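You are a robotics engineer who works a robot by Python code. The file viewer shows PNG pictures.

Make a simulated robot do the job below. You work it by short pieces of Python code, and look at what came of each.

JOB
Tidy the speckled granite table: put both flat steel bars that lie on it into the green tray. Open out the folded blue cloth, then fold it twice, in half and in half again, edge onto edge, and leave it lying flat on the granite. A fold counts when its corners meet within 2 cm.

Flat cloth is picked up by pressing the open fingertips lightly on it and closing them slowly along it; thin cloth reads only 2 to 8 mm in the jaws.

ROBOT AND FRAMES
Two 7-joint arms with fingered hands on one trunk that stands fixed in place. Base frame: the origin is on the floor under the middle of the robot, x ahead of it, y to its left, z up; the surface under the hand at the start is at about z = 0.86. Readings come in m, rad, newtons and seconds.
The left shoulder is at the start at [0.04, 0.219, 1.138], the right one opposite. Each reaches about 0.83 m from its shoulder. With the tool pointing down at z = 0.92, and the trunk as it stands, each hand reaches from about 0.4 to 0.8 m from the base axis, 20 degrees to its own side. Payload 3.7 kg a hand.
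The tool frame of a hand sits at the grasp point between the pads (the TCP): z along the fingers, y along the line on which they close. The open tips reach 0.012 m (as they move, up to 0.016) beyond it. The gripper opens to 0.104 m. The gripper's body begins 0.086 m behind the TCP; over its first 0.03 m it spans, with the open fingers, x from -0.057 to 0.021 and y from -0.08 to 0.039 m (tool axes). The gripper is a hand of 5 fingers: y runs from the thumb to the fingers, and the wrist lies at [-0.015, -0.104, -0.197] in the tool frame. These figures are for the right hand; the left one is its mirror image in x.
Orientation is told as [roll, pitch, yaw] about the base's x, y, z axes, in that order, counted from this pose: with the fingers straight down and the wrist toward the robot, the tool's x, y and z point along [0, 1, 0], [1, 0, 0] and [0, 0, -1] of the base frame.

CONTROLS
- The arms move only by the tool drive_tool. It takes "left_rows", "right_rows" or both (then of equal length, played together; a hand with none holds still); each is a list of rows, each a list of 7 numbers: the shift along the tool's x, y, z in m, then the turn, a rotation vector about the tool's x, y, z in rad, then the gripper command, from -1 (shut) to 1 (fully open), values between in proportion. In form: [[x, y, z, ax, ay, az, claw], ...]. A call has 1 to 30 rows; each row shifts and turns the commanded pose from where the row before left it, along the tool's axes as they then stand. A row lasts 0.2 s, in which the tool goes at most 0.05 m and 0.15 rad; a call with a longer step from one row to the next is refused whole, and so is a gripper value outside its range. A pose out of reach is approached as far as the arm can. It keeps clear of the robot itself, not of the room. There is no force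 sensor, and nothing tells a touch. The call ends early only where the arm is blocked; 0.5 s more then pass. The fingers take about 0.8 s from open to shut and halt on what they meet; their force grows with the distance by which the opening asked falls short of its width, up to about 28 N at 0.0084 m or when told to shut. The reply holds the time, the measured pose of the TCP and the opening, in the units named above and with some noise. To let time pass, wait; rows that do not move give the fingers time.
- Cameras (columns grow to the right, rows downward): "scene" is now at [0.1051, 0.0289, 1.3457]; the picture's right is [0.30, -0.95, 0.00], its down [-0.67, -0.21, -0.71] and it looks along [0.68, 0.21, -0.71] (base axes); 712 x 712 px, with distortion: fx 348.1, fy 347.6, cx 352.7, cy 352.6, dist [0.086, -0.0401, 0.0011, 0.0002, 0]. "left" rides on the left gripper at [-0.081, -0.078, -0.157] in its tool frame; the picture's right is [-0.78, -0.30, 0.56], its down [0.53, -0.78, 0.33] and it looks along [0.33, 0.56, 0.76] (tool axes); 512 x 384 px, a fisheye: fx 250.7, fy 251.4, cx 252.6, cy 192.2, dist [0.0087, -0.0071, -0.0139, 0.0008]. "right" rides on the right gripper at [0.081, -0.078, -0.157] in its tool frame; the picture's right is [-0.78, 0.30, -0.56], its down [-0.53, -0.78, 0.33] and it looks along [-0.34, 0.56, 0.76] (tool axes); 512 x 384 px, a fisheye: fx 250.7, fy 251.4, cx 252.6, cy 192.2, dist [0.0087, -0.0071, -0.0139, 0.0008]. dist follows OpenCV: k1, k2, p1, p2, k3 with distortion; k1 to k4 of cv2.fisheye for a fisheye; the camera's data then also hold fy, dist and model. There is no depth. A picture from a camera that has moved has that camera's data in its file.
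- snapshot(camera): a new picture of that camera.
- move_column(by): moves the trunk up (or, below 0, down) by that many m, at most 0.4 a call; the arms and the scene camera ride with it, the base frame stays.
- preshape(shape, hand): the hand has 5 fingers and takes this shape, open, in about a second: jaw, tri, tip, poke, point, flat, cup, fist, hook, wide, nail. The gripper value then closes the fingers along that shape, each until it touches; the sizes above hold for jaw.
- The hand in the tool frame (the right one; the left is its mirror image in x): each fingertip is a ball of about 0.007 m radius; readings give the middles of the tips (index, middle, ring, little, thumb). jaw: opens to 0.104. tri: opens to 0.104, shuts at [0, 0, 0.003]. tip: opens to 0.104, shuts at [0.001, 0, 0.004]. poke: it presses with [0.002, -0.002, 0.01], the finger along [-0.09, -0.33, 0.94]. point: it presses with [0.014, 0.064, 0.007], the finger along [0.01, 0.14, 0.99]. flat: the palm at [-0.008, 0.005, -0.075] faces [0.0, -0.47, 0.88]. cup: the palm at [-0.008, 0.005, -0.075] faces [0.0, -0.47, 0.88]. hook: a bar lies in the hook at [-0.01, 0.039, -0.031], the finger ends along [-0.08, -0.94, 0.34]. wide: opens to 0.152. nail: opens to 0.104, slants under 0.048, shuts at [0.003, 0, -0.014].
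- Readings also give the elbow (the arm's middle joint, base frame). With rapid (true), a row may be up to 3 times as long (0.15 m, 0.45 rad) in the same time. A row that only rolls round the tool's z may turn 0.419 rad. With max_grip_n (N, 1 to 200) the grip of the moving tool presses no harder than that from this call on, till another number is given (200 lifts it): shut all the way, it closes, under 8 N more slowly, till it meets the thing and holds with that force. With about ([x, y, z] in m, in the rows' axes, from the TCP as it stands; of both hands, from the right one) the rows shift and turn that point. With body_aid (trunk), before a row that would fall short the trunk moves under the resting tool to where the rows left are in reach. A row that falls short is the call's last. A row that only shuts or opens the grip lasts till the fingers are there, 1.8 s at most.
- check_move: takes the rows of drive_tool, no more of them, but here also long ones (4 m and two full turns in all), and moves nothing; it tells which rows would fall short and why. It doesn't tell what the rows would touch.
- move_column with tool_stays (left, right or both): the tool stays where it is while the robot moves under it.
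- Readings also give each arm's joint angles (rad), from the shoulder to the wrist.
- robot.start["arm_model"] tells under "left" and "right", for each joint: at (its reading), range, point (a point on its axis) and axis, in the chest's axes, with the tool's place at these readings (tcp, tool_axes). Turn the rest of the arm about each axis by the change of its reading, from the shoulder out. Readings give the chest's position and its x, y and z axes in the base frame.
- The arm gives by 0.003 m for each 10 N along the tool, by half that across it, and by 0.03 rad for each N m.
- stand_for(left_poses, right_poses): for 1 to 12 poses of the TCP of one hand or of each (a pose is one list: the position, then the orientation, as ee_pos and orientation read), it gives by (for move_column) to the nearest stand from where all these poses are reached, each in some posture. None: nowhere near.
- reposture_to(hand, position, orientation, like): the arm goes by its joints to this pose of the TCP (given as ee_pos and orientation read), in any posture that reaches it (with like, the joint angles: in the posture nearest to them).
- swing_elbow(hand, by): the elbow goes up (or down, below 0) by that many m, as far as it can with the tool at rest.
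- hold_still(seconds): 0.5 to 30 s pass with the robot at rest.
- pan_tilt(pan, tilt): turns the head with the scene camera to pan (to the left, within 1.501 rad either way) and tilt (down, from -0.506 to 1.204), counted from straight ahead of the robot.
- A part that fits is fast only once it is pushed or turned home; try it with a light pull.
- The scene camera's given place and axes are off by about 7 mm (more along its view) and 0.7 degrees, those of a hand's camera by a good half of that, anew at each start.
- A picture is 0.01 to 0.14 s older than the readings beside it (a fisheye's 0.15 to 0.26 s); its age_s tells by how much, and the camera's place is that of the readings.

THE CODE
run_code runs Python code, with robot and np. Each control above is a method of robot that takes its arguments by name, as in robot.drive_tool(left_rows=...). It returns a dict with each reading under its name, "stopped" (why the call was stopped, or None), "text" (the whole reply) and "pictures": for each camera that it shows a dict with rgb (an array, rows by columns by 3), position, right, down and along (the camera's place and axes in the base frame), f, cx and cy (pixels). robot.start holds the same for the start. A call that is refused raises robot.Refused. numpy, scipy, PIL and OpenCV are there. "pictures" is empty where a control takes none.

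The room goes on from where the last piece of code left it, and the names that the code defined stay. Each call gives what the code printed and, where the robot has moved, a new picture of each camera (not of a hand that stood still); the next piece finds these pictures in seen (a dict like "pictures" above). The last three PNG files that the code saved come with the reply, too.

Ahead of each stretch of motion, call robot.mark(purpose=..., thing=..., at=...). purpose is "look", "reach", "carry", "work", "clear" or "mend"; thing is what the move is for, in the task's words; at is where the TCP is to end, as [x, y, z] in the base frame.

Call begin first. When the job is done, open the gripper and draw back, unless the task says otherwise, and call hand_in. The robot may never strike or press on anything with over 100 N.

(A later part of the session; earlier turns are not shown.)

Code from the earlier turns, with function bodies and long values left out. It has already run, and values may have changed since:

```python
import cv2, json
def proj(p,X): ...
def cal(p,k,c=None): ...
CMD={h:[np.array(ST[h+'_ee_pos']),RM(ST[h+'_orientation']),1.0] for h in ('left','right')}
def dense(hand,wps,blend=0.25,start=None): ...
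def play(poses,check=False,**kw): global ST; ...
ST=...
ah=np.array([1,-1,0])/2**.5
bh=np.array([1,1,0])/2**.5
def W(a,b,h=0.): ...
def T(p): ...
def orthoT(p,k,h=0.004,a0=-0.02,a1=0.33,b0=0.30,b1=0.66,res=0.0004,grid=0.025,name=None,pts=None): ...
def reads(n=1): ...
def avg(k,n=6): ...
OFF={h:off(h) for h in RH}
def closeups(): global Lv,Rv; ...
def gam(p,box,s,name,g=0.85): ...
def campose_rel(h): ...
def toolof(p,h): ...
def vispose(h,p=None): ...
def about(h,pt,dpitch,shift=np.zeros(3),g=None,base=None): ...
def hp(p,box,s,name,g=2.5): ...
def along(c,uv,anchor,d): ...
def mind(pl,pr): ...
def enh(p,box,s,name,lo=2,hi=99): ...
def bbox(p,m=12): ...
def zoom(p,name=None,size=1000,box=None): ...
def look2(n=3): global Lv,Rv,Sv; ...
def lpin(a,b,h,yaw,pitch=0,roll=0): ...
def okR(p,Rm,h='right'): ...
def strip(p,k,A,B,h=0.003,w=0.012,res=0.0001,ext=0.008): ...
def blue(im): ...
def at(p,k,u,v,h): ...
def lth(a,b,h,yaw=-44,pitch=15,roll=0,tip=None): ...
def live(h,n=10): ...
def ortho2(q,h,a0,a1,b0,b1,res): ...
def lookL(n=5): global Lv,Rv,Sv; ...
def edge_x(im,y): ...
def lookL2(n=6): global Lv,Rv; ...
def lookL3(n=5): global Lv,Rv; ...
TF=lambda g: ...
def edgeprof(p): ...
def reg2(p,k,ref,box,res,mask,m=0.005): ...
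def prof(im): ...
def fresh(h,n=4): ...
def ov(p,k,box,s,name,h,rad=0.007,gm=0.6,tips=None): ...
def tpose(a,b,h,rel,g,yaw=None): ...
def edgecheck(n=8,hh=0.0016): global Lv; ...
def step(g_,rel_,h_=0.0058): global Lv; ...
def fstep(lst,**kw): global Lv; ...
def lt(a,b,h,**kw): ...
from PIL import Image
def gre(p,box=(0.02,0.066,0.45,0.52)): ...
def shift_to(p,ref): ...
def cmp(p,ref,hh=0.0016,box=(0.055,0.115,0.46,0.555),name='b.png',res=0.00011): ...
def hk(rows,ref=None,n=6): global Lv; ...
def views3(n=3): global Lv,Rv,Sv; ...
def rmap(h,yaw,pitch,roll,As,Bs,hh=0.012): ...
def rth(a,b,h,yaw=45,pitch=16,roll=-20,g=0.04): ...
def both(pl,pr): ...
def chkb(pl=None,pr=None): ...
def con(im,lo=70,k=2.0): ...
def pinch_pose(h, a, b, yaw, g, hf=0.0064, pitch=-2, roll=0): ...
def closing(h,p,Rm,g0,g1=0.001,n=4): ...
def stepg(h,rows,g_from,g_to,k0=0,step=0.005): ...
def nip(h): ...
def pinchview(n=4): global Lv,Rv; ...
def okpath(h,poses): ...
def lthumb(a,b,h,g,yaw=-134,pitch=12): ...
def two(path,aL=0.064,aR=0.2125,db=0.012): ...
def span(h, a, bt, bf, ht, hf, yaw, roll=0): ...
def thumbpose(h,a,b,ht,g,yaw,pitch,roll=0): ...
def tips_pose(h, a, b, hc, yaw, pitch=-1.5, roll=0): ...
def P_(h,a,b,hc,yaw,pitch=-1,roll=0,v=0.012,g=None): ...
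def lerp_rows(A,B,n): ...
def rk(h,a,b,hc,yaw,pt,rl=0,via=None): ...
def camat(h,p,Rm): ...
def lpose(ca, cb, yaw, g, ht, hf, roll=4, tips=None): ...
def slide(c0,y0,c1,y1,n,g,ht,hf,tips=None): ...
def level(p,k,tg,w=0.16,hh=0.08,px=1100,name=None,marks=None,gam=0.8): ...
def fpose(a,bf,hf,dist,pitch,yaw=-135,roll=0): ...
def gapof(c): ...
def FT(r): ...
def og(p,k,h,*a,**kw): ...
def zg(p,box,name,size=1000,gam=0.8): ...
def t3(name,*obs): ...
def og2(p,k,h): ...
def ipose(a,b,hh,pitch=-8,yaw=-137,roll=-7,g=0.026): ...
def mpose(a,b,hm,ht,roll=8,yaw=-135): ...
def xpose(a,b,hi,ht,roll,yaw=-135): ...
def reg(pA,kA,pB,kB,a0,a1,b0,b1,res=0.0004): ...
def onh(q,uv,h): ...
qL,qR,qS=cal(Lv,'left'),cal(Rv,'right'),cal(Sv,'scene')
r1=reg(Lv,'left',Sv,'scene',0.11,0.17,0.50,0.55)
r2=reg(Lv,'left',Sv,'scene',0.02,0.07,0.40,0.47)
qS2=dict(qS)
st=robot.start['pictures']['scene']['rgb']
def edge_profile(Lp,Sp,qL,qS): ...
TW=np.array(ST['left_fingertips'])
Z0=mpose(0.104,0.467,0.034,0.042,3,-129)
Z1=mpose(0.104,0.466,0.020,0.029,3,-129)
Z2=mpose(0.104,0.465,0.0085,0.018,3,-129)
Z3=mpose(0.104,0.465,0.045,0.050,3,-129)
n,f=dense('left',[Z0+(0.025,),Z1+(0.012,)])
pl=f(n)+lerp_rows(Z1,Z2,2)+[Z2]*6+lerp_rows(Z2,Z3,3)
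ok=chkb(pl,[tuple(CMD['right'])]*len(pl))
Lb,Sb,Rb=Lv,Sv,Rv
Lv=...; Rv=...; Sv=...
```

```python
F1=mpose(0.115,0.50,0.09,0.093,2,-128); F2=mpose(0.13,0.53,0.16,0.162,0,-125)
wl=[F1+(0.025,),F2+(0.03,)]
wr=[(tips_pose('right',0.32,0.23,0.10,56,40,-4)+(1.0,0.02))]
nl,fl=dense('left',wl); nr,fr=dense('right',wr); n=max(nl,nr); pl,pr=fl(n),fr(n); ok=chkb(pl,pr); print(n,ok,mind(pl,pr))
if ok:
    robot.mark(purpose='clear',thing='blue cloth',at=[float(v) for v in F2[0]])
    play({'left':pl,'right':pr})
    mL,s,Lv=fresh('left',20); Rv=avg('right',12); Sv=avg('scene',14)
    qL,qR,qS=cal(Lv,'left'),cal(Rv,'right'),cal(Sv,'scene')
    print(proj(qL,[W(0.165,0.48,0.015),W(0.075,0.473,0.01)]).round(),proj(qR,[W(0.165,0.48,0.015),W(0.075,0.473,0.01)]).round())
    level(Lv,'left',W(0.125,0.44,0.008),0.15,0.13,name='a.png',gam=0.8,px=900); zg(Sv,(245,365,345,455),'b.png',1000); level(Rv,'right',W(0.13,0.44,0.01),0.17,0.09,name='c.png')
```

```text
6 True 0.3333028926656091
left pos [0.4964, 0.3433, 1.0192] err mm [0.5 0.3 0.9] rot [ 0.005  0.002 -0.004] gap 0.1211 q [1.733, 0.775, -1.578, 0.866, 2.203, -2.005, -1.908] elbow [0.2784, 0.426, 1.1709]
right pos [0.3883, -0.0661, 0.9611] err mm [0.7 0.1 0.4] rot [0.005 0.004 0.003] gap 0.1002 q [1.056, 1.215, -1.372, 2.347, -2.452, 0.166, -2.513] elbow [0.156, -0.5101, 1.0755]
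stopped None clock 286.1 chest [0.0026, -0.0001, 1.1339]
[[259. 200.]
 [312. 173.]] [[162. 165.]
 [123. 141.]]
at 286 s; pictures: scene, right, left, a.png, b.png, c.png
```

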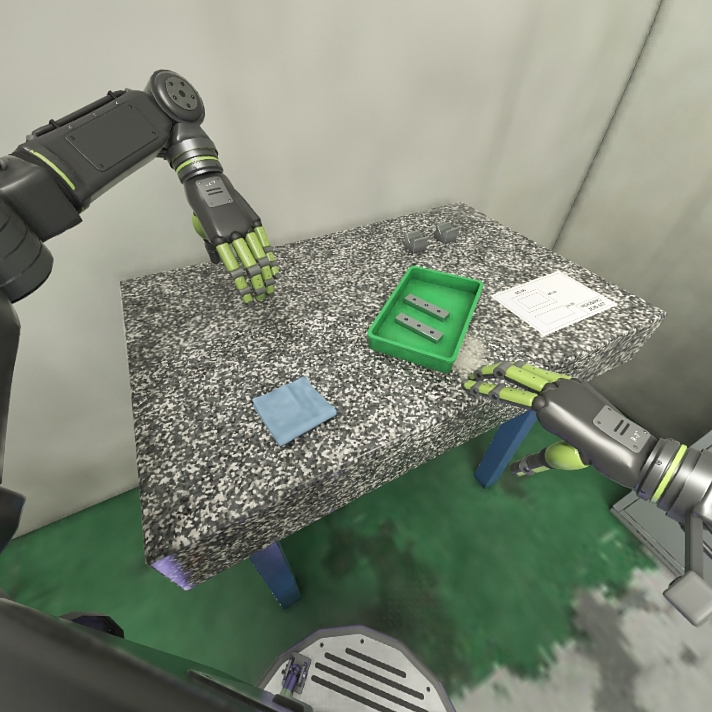

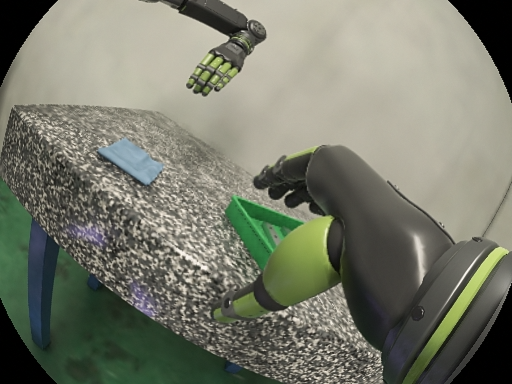

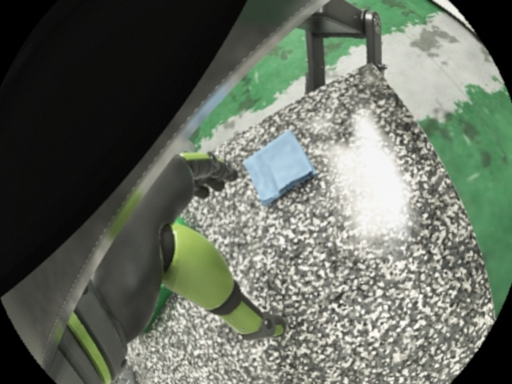

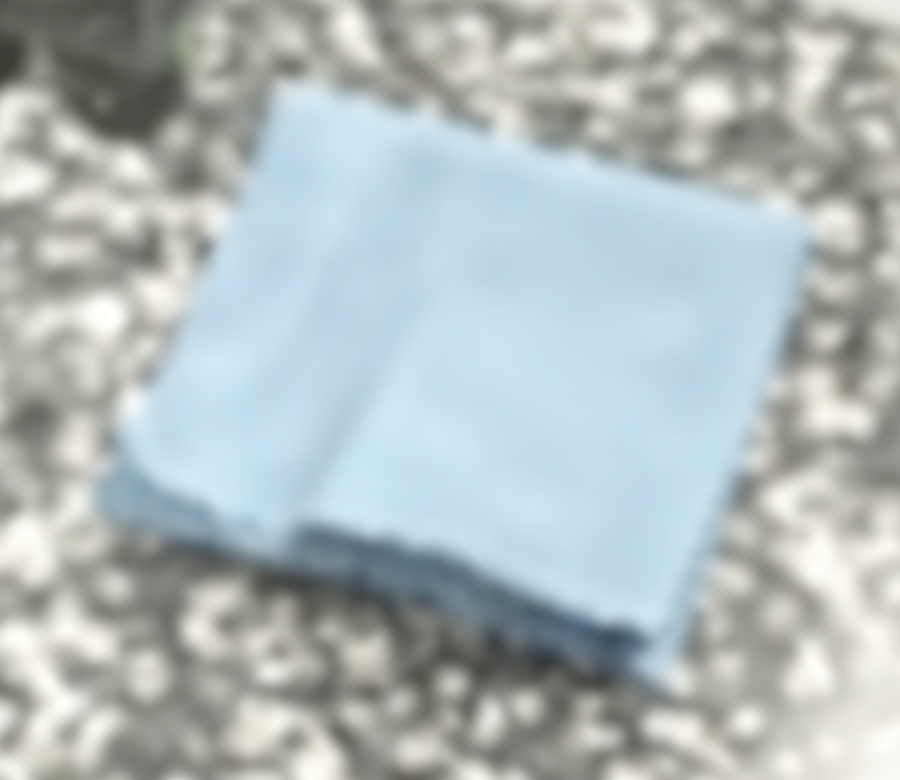

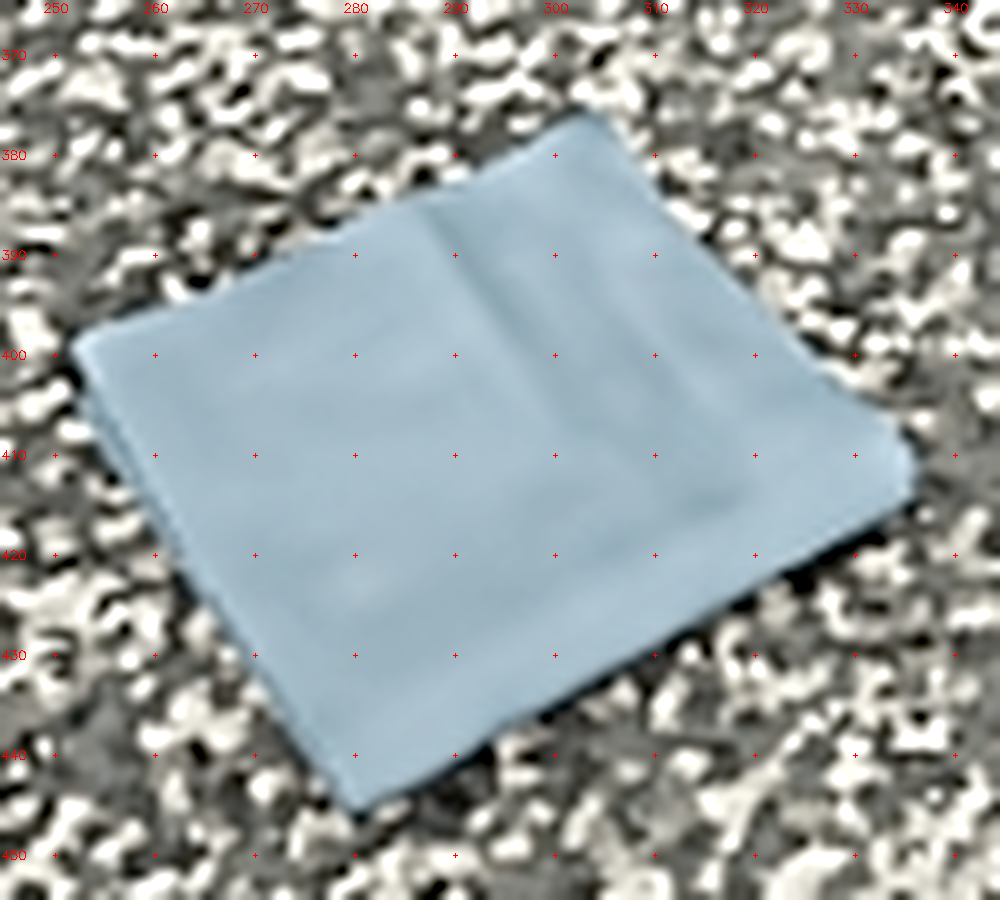

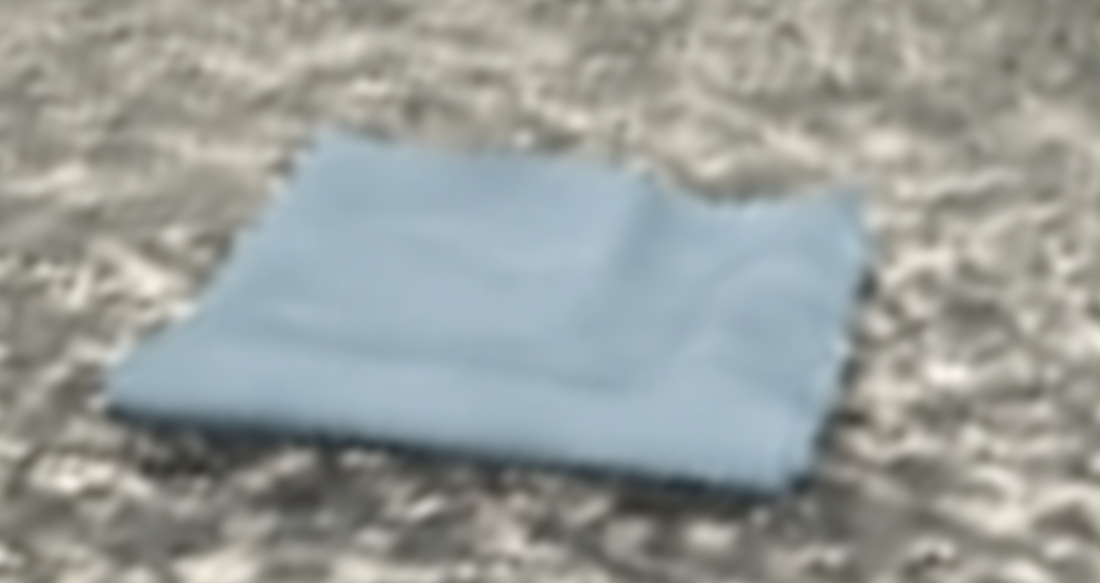

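Request:
hand_in()

```text
Handed in.
```

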